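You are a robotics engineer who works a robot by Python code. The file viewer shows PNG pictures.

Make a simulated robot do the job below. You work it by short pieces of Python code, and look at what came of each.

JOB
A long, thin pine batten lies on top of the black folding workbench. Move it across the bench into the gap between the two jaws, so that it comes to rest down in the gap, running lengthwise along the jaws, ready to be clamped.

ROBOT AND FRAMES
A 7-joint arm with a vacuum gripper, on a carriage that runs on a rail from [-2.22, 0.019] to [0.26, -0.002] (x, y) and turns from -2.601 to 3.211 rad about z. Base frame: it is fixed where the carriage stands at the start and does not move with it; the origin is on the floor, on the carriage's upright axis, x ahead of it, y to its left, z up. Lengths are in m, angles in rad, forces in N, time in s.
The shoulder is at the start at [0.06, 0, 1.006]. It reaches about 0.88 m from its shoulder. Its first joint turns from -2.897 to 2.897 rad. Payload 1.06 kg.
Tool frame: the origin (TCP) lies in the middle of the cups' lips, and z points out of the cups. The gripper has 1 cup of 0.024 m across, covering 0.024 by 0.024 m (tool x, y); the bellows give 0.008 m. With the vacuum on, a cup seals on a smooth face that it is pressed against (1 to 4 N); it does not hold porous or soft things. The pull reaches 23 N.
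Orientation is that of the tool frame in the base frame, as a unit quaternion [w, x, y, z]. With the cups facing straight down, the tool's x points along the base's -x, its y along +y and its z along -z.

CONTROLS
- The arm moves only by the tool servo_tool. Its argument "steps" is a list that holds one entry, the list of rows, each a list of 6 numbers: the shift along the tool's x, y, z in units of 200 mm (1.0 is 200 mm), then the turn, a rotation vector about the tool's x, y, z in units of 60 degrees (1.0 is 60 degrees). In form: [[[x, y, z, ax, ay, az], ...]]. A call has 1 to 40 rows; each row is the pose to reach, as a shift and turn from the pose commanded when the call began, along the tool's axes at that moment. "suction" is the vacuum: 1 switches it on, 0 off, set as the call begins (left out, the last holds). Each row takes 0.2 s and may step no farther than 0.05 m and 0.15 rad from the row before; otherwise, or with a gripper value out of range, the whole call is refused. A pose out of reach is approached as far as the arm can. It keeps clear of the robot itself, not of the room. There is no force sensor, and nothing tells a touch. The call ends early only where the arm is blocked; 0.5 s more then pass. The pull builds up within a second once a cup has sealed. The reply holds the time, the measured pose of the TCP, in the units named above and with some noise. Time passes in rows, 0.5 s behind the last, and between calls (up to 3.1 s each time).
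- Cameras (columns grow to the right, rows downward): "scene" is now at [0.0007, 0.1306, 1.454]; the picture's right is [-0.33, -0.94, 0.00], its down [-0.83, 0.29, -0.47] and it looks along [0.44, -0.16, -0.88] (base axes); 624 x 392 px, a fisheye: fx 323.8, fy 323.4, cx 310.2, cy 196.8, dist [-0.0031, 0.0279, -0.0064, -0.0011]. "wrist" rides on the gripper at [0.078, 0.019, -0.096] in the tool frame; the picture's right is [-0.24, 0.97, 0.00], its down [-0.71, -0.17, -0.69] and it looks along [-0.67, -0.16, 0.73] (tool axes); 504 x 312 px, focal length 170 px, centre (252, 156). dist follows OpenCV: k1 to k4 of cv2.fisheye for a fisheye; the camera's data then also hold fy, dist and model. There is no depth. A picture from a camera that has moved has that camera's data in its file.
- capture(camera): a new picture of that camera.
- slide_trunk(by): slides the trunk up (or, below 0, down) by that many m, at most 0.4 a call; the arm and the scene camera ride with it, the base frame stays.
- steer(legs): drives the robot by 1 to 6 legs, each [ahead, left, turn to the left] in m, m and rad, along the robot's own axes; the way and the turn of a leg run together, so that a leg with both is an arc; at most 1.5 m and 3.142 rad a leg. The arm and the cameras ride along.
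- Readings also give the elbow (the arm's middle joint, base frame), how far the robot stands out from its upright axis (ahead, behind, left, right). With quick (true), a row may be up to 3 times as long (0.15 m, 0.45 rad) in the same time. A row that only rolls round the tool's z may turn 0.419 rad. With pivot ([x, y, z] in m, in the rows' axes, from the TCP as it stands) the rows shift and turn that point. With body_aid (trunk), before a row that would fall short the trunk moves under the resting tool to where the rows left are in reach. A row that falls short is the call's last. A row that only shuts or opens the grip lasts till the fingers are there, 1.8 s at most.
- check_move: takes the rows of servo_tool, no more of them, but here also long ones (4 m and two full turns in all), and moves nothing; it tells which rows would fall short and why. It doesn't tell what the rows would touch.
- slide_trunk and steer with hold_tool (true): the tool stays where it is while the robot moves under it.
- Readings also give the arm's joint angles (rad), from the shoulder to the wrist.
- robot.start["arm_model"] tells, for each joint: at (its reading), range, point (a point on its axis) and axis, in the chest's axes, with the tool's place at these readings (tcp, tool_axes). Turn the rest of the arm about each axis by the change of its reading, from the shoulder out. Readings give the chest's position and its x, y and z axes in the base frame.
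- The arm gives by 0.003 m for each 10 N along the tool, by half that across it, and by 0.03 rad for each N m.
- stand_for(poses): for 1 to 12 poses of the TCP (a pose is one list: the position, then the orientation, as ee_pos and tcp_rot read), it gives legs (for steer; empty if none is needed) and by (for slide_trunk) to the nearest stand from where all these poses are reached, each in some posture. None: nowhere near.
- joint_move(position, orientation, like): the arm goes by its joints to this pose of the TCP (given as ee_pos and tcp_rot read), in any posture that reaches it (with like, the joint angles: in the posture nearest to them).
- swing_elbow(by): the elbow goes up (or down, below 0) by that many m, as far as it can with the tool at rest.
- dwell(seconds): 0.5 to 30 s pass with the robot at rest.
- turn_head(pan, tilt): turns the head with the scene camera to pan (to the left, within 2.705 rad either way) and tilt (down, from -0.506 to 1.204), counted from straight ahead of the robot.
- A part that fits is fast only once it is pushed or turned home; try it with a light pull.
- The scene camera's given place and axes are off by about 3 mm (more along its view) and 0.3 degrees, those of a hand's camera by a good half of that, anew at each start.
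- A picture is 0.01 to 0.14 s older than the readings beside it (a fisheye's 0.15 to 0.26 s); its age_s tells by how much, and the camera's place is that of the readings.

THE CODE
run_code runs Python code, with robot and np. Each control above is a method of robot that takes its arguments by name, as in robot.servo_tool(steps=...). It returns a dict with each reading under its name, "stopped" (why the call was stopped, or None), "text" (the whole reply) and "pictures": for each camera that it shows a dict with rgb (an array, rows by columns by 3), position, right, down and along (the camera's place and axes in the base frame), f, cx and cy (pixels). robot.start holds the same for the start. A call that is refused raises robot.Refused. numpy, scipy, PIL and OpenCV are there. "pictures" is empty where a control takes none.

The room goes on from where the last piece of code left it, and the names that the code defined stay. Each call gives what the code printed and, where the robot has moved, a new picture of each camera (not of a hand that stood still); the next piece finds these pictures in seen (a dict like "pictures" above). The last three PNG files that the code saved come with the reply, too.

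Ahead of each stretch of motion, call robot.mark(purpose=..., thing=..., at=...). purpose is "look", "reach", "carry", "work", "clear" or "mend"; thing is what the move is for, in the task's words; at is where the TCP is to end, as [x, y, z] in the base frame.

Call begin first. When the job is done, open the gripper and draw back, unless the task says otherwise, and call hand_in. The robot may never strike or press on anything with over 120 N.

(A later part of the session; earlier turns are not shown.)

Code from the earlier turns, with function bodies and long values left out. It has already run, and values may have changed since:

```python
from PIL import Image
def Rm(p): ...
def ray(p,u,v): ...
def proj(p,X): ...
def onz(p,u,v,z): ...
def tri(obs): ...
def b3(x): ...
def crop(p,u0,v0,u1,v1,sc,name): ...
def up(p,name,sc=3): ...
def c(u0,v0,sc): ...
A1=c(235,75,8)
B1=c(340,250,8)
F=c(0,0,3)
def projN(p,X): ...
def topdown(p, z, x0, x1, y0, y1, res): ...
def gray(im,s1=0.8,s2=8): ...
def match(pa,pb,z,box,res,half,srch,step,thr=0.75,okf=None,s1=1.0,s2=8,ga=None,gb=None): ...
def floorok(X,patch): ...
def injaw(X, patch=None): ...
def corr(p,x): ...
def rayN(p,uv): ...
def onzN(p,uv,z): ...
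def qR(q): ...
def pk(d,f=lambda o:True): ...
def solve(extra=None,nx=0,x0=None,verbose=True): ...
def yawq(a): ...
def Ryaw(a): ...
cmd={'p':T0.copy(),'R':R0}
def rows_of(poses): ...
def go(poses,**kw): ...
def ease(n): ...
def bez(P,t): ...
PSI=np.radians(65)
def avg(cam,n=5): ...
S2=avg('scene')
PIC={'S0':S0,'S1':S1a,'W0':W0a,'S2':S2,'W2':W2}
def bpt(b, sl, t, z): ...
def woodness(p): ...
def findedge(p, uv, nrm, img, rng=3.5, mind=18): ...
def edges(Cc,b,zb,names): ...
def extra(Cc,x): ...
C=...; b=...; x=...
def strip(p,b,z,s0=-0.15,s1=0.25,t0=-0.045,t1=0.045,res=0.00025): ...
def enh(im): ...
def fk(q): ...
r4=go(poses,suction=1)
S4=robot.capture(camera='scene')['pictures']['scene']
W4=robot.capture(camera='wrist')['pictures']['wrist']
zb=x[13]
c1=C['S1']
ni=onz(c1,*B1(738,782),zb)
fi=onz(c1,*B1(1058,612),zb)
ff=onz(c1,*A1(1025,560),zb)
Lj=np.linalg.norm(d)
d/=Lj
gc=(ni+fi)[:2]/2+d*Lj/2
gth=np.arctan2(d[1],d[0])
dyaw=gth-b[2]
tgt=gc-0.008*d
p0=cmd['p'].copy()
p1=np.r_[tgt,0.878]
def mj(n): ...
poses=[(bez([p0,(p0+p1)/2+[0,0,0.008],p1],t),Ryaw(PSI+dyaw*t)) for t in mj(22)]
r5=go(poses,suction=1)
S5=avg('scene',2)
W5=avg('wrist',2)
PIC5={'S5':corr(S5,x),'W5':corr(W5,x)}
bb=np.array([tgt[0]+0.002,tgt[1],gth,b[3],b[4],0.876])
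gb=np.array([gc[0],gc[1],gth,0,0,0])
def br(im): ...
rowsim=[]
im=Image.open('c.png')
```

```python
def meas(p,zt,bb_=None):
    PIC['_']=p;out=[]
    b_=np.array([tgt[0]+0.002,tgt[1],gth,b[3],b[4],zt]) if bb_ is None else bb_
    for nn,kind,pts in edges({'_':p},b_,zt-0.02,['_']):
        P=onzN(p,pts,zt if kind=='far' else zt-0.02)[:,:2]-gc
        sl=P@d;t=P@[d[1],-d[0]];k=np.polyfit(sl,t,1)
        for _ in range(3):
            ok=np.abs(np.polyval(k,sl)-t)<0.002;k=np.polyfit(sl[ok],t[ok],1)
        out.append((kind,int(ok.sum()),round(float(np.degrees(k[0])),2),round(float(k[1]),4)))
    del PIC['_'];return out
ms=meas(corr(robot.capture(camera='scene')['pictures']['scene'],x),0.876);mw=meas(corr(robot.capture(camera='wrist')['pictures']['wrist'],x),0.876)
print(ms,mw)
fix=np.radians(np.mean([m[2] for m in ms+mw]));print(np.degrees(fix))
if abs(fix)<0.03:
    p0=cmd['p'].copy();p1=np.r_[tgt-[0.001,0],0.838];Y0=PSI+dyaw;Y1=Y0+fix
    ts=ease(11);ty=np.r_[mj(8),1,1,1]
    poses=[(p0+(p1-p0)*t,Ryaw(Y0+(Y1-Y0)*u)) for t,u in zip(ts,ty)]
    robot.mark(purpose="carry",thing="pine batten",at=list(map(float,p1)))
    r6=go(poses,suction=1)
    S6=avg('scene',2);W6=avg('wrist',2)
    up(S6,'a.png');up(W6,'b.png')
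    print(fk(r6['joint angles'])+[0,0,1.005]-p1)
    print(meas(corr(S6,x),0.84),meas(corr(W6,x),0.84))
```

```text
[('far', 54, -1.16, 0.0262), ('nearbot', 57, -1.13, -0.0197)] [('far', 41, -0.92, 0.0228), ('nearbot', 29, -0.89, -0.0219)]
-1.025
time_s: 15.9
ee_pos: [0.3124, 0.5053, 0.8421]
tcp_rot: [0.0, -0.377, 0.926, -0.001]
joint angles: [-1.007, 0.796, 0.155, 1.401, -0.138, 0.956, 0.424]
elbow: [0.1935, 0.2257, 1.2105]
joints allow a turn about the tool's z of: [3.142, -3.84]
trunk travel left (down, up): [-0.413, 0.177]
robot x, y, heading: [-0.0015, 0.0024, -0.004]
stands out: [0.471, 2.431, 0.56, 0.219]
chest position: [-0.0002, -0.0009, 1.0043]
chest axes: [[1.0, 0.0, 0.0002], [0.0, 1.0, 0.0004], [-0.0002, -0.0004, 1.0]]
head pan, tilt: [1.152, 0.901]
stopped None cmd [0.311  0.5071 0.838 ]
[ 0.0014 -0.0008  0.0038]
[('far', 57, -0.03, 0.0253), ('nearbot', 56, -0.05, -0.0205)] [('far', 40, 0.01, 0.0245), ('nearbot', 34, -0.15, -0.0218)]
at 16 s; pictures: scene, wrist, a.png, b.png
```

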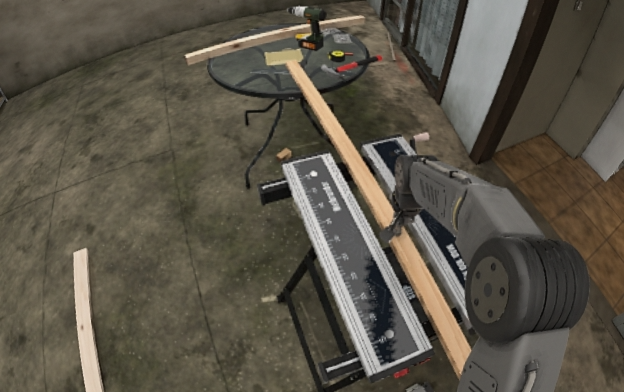

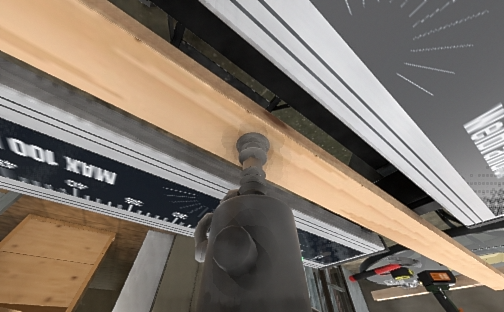

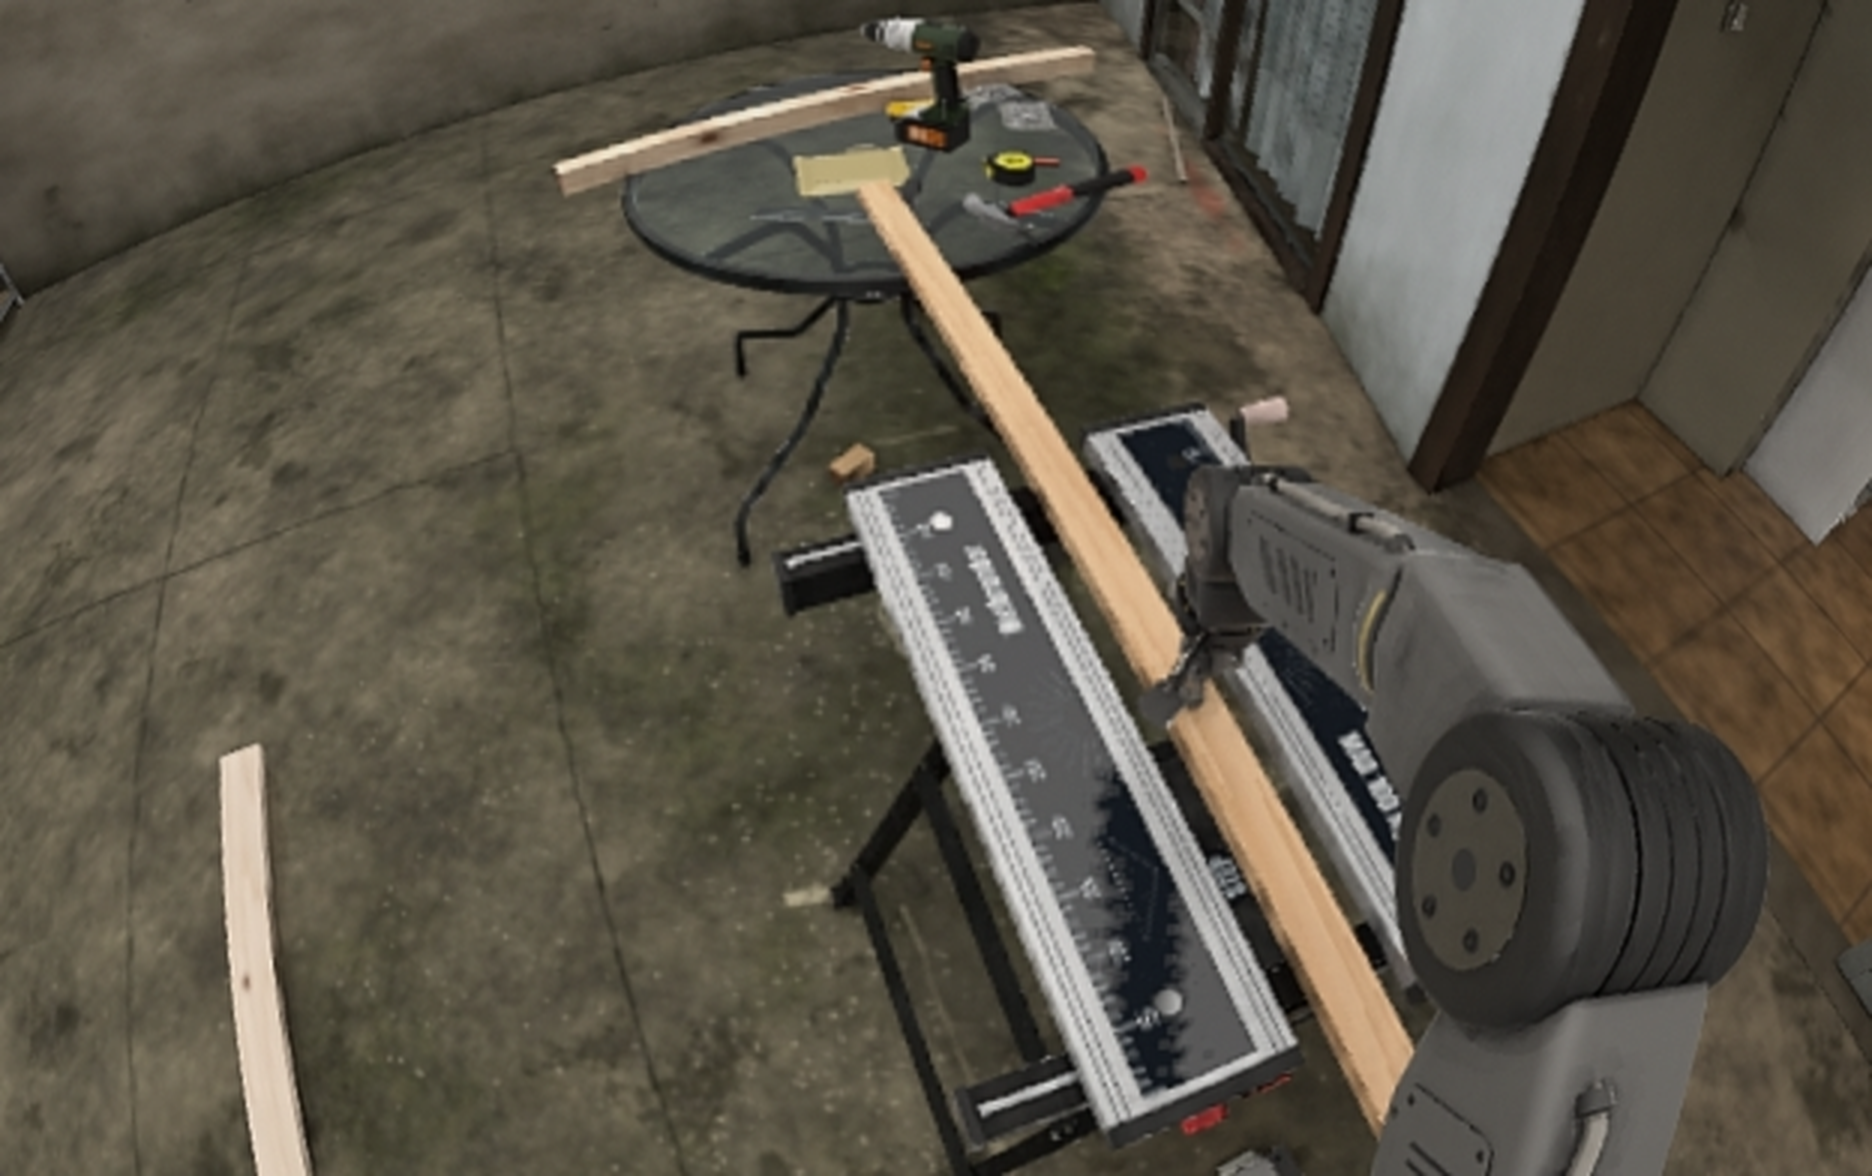

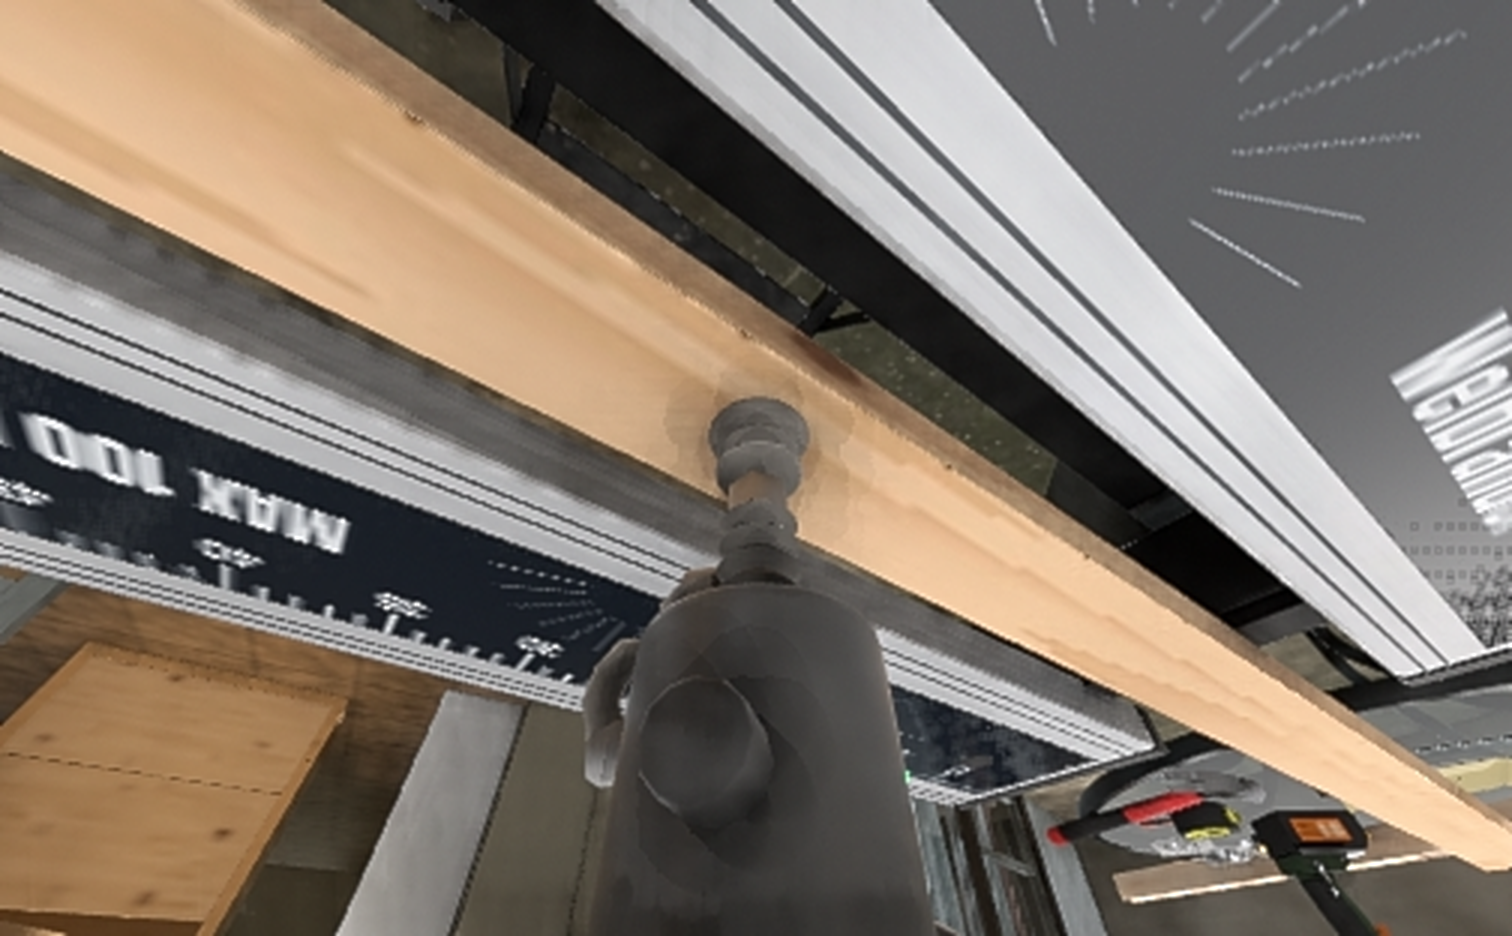

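```python
p0=cmd['p'].copy();Rc=cmd['R'];p1=p0+[0,0,0.16]
robot.mark(purpose="clear",thing="pine batten",at=list(map(float,p1)))
poses=[(p0+[0,0,dz],Rc) for dz in (0.0005,0.001,0.002,0.003,0.006,0.016,0.04,0.075,0.11,0.138,0.154,0.16)]
r7=go(poses,suction=0)
S7=avg('scene',2);W7=avg('wrist',2)
up(S7,'a.png');up(W7,'b.png')
print(meas(corr(S7,x),0.841),meas(corr(W7,x),0.841))
```

```text
time_s: 19.2
ee_pos: [0.3125, 0.5056, 0.9977]
tcp_rot: [0.0, -0.377, 0.926, -0.001]
joint angles: [-0.995, 0.623, 0.182, 1.23, -0.11, 1.3, 0.401]
elbow: [0.1766, 0.1919, 1.2546]
joints allow a turn about the tool's z of: [2.967, -3.665]
trunk travel left (down, up): [-0.413, 0.177]
robot x, y, heading: [-0.0015, 0.0024, -0.004]
stands out: [0.471, 2.431, 0.557, 0.219]
chest position: [-0.0, -0.0006, 1.0041]
chest axes: [[1.0, 0.0, 0.0], [0.0, 1.0, 0.0], [0.0, 0.0, 1.0]]
head pan, tilt: [1.152, 0.901]
stopped None cmd [0.311  0.5071 0.998 ]
[('far', 62, -0.04, 0.0248), ('nearbot', 56, -0.02, -0.021)] [('far', 45, -0.04, 0.0265), ('nearbot', 43, -0.1, -0.0206)]
at 19 s; pictures: scene, wrist, a.png, b.png
```

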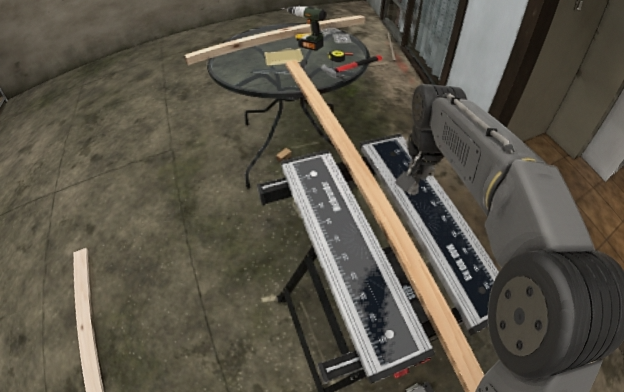

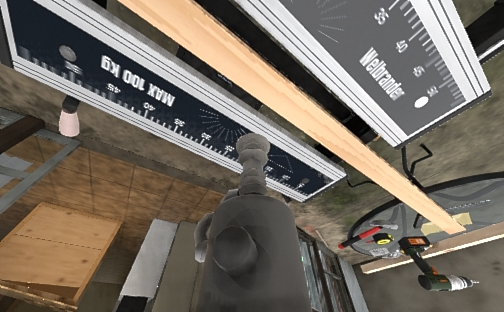

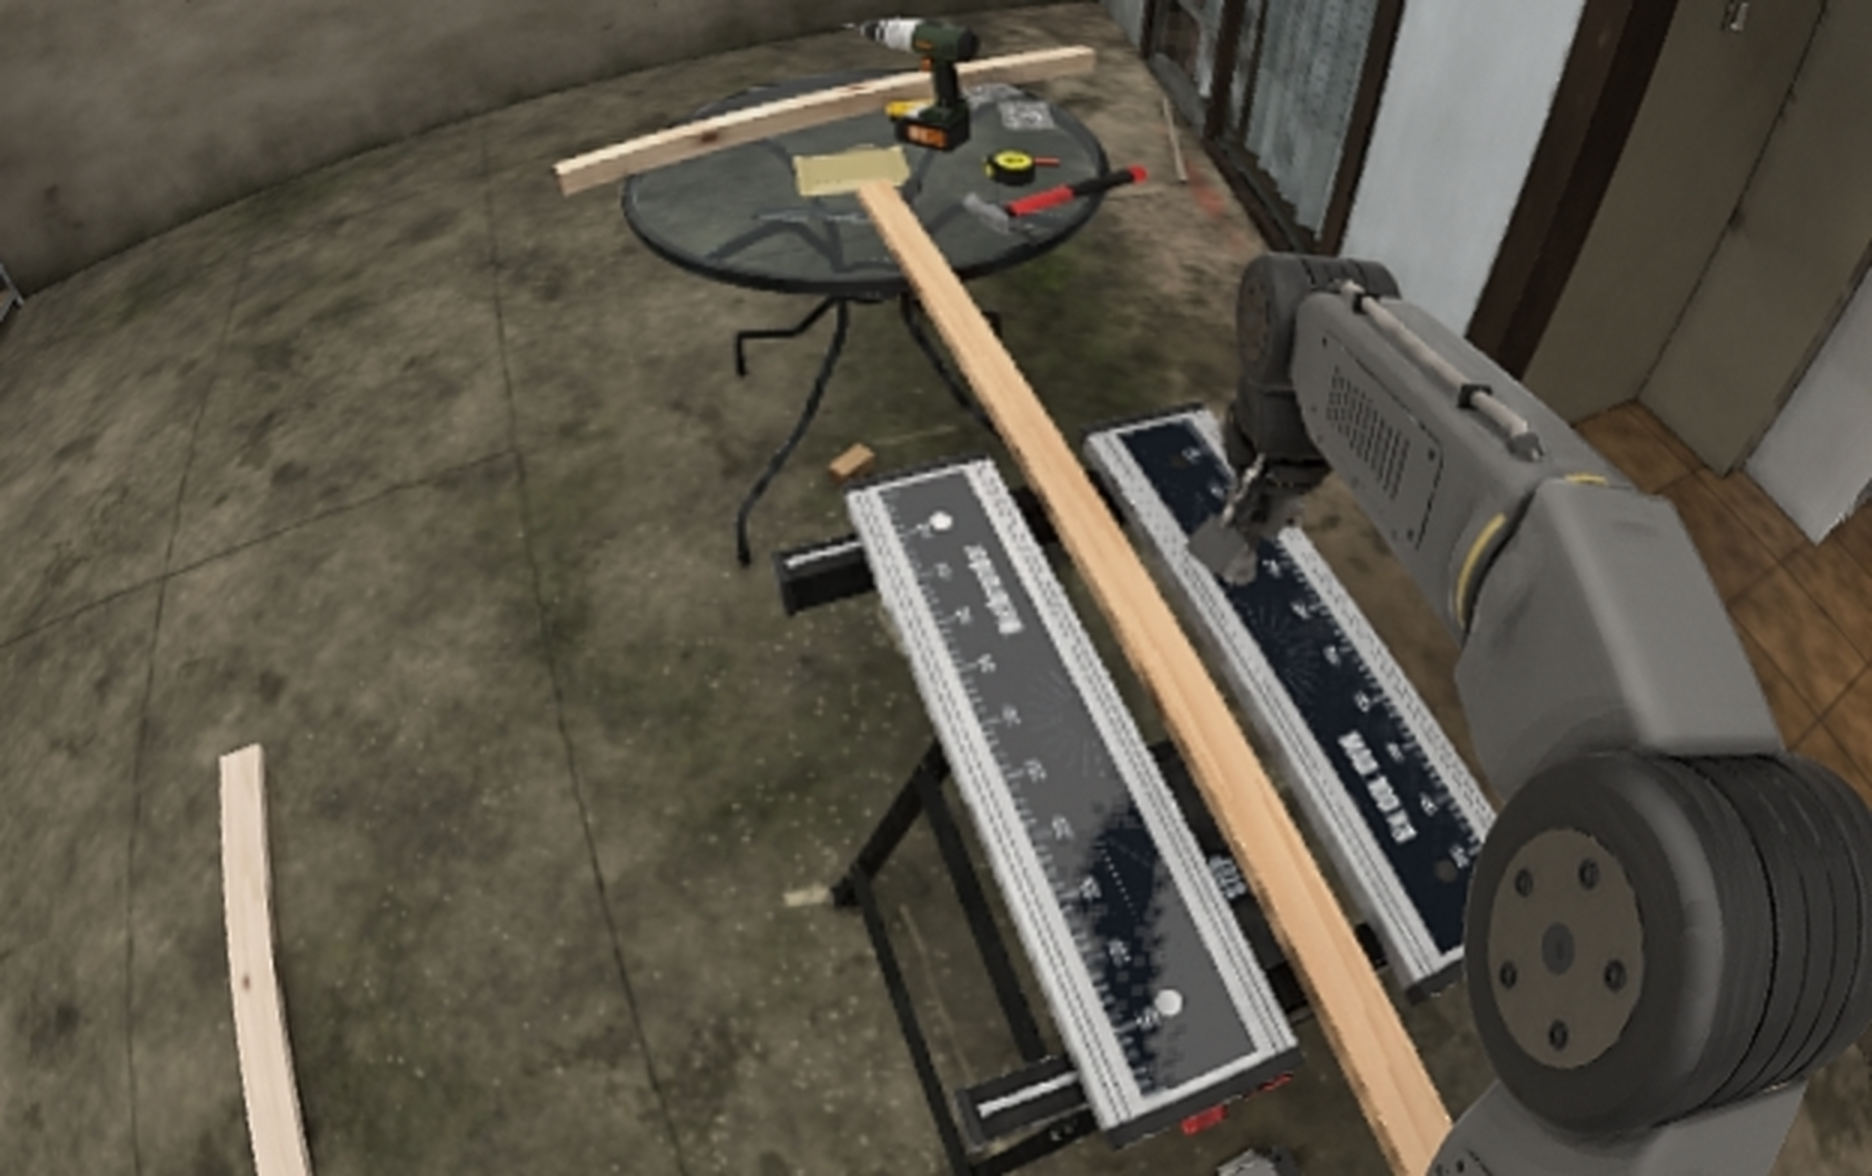

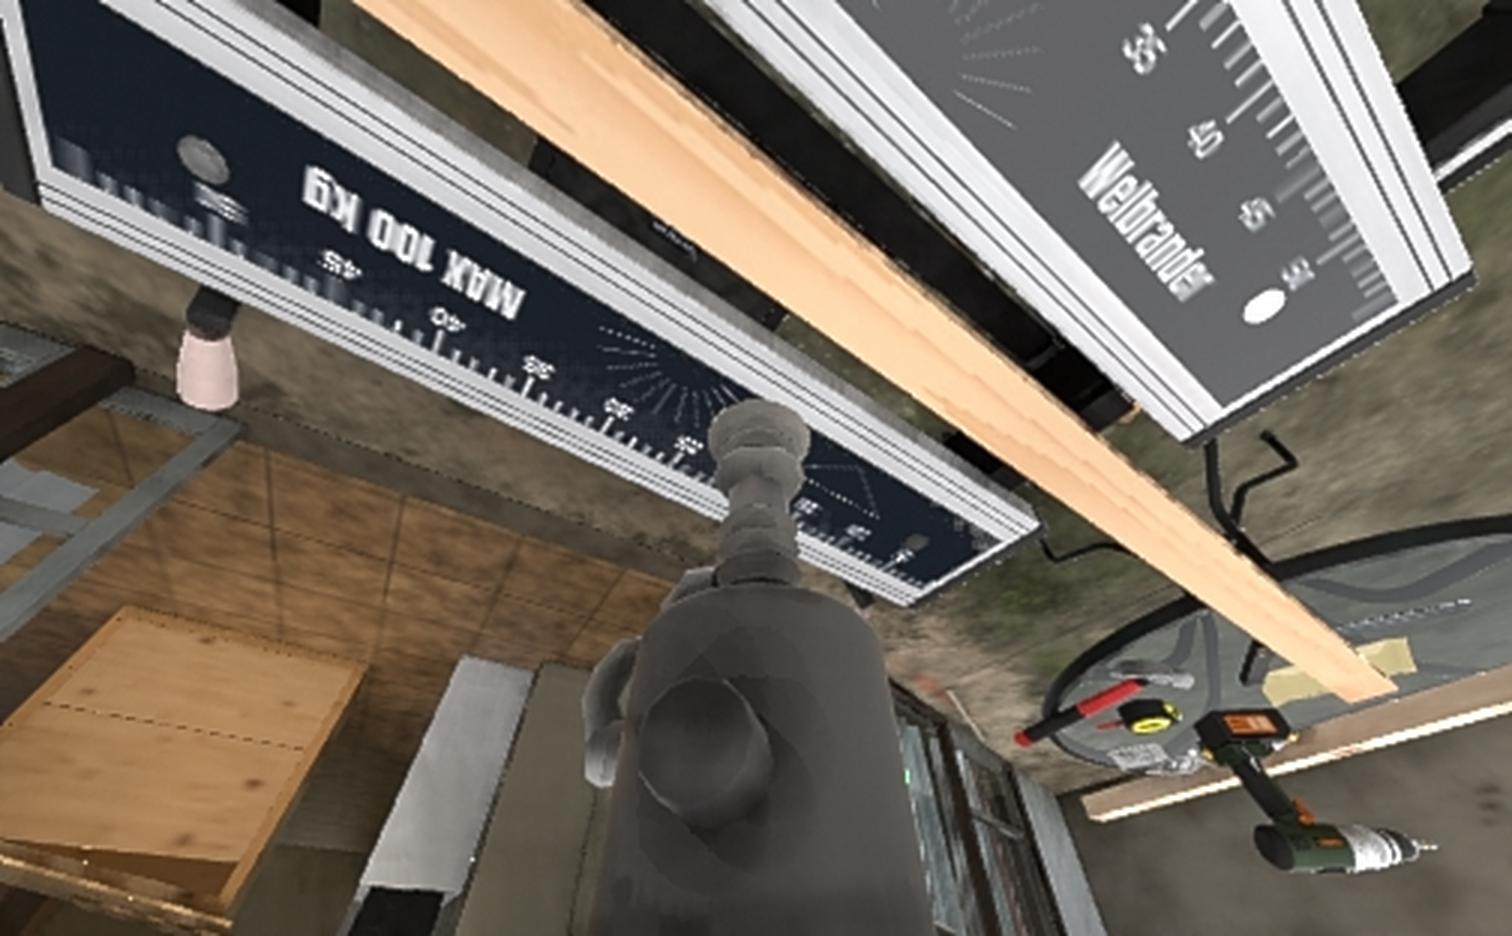

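```python
s7=corr(S7,x);w7=corr(W7,x)
print('far end',tri([(s7,*F(874,183)),(w7,*F(1374,696))]))
print('expected',bpt(np.array([0.3145,0.506,gth,b[3],b[4],0]),[b[3]/2],0,0.841),'jaw top',zb)
print('batten side nearest the robot at y=0.18,0,-0.2:',[round(gc[0]+(y-gc[1])*d[0]/d[1]-0.021,3) for y in (0.18,0,-0.2)],'plate front 0.19')
```

```text
far end (array([0.3888, 1.3639, 0.844 ]), [array([-0.1,  0.1]), array([-0. ,  0.1])])
expected [[0.3926 1.3733 0.841 ]] jaw top 0.841360314347799
batten side nearest the robot at y=0.18,0,-0.2: [np.float64(0.262), np.float64(0.245), np.float64(0.227)] plate front 0.19
at 19 s; pictures: none, as the robot has not moved
```

Request:
hand_in()

```text
Handed in.
```

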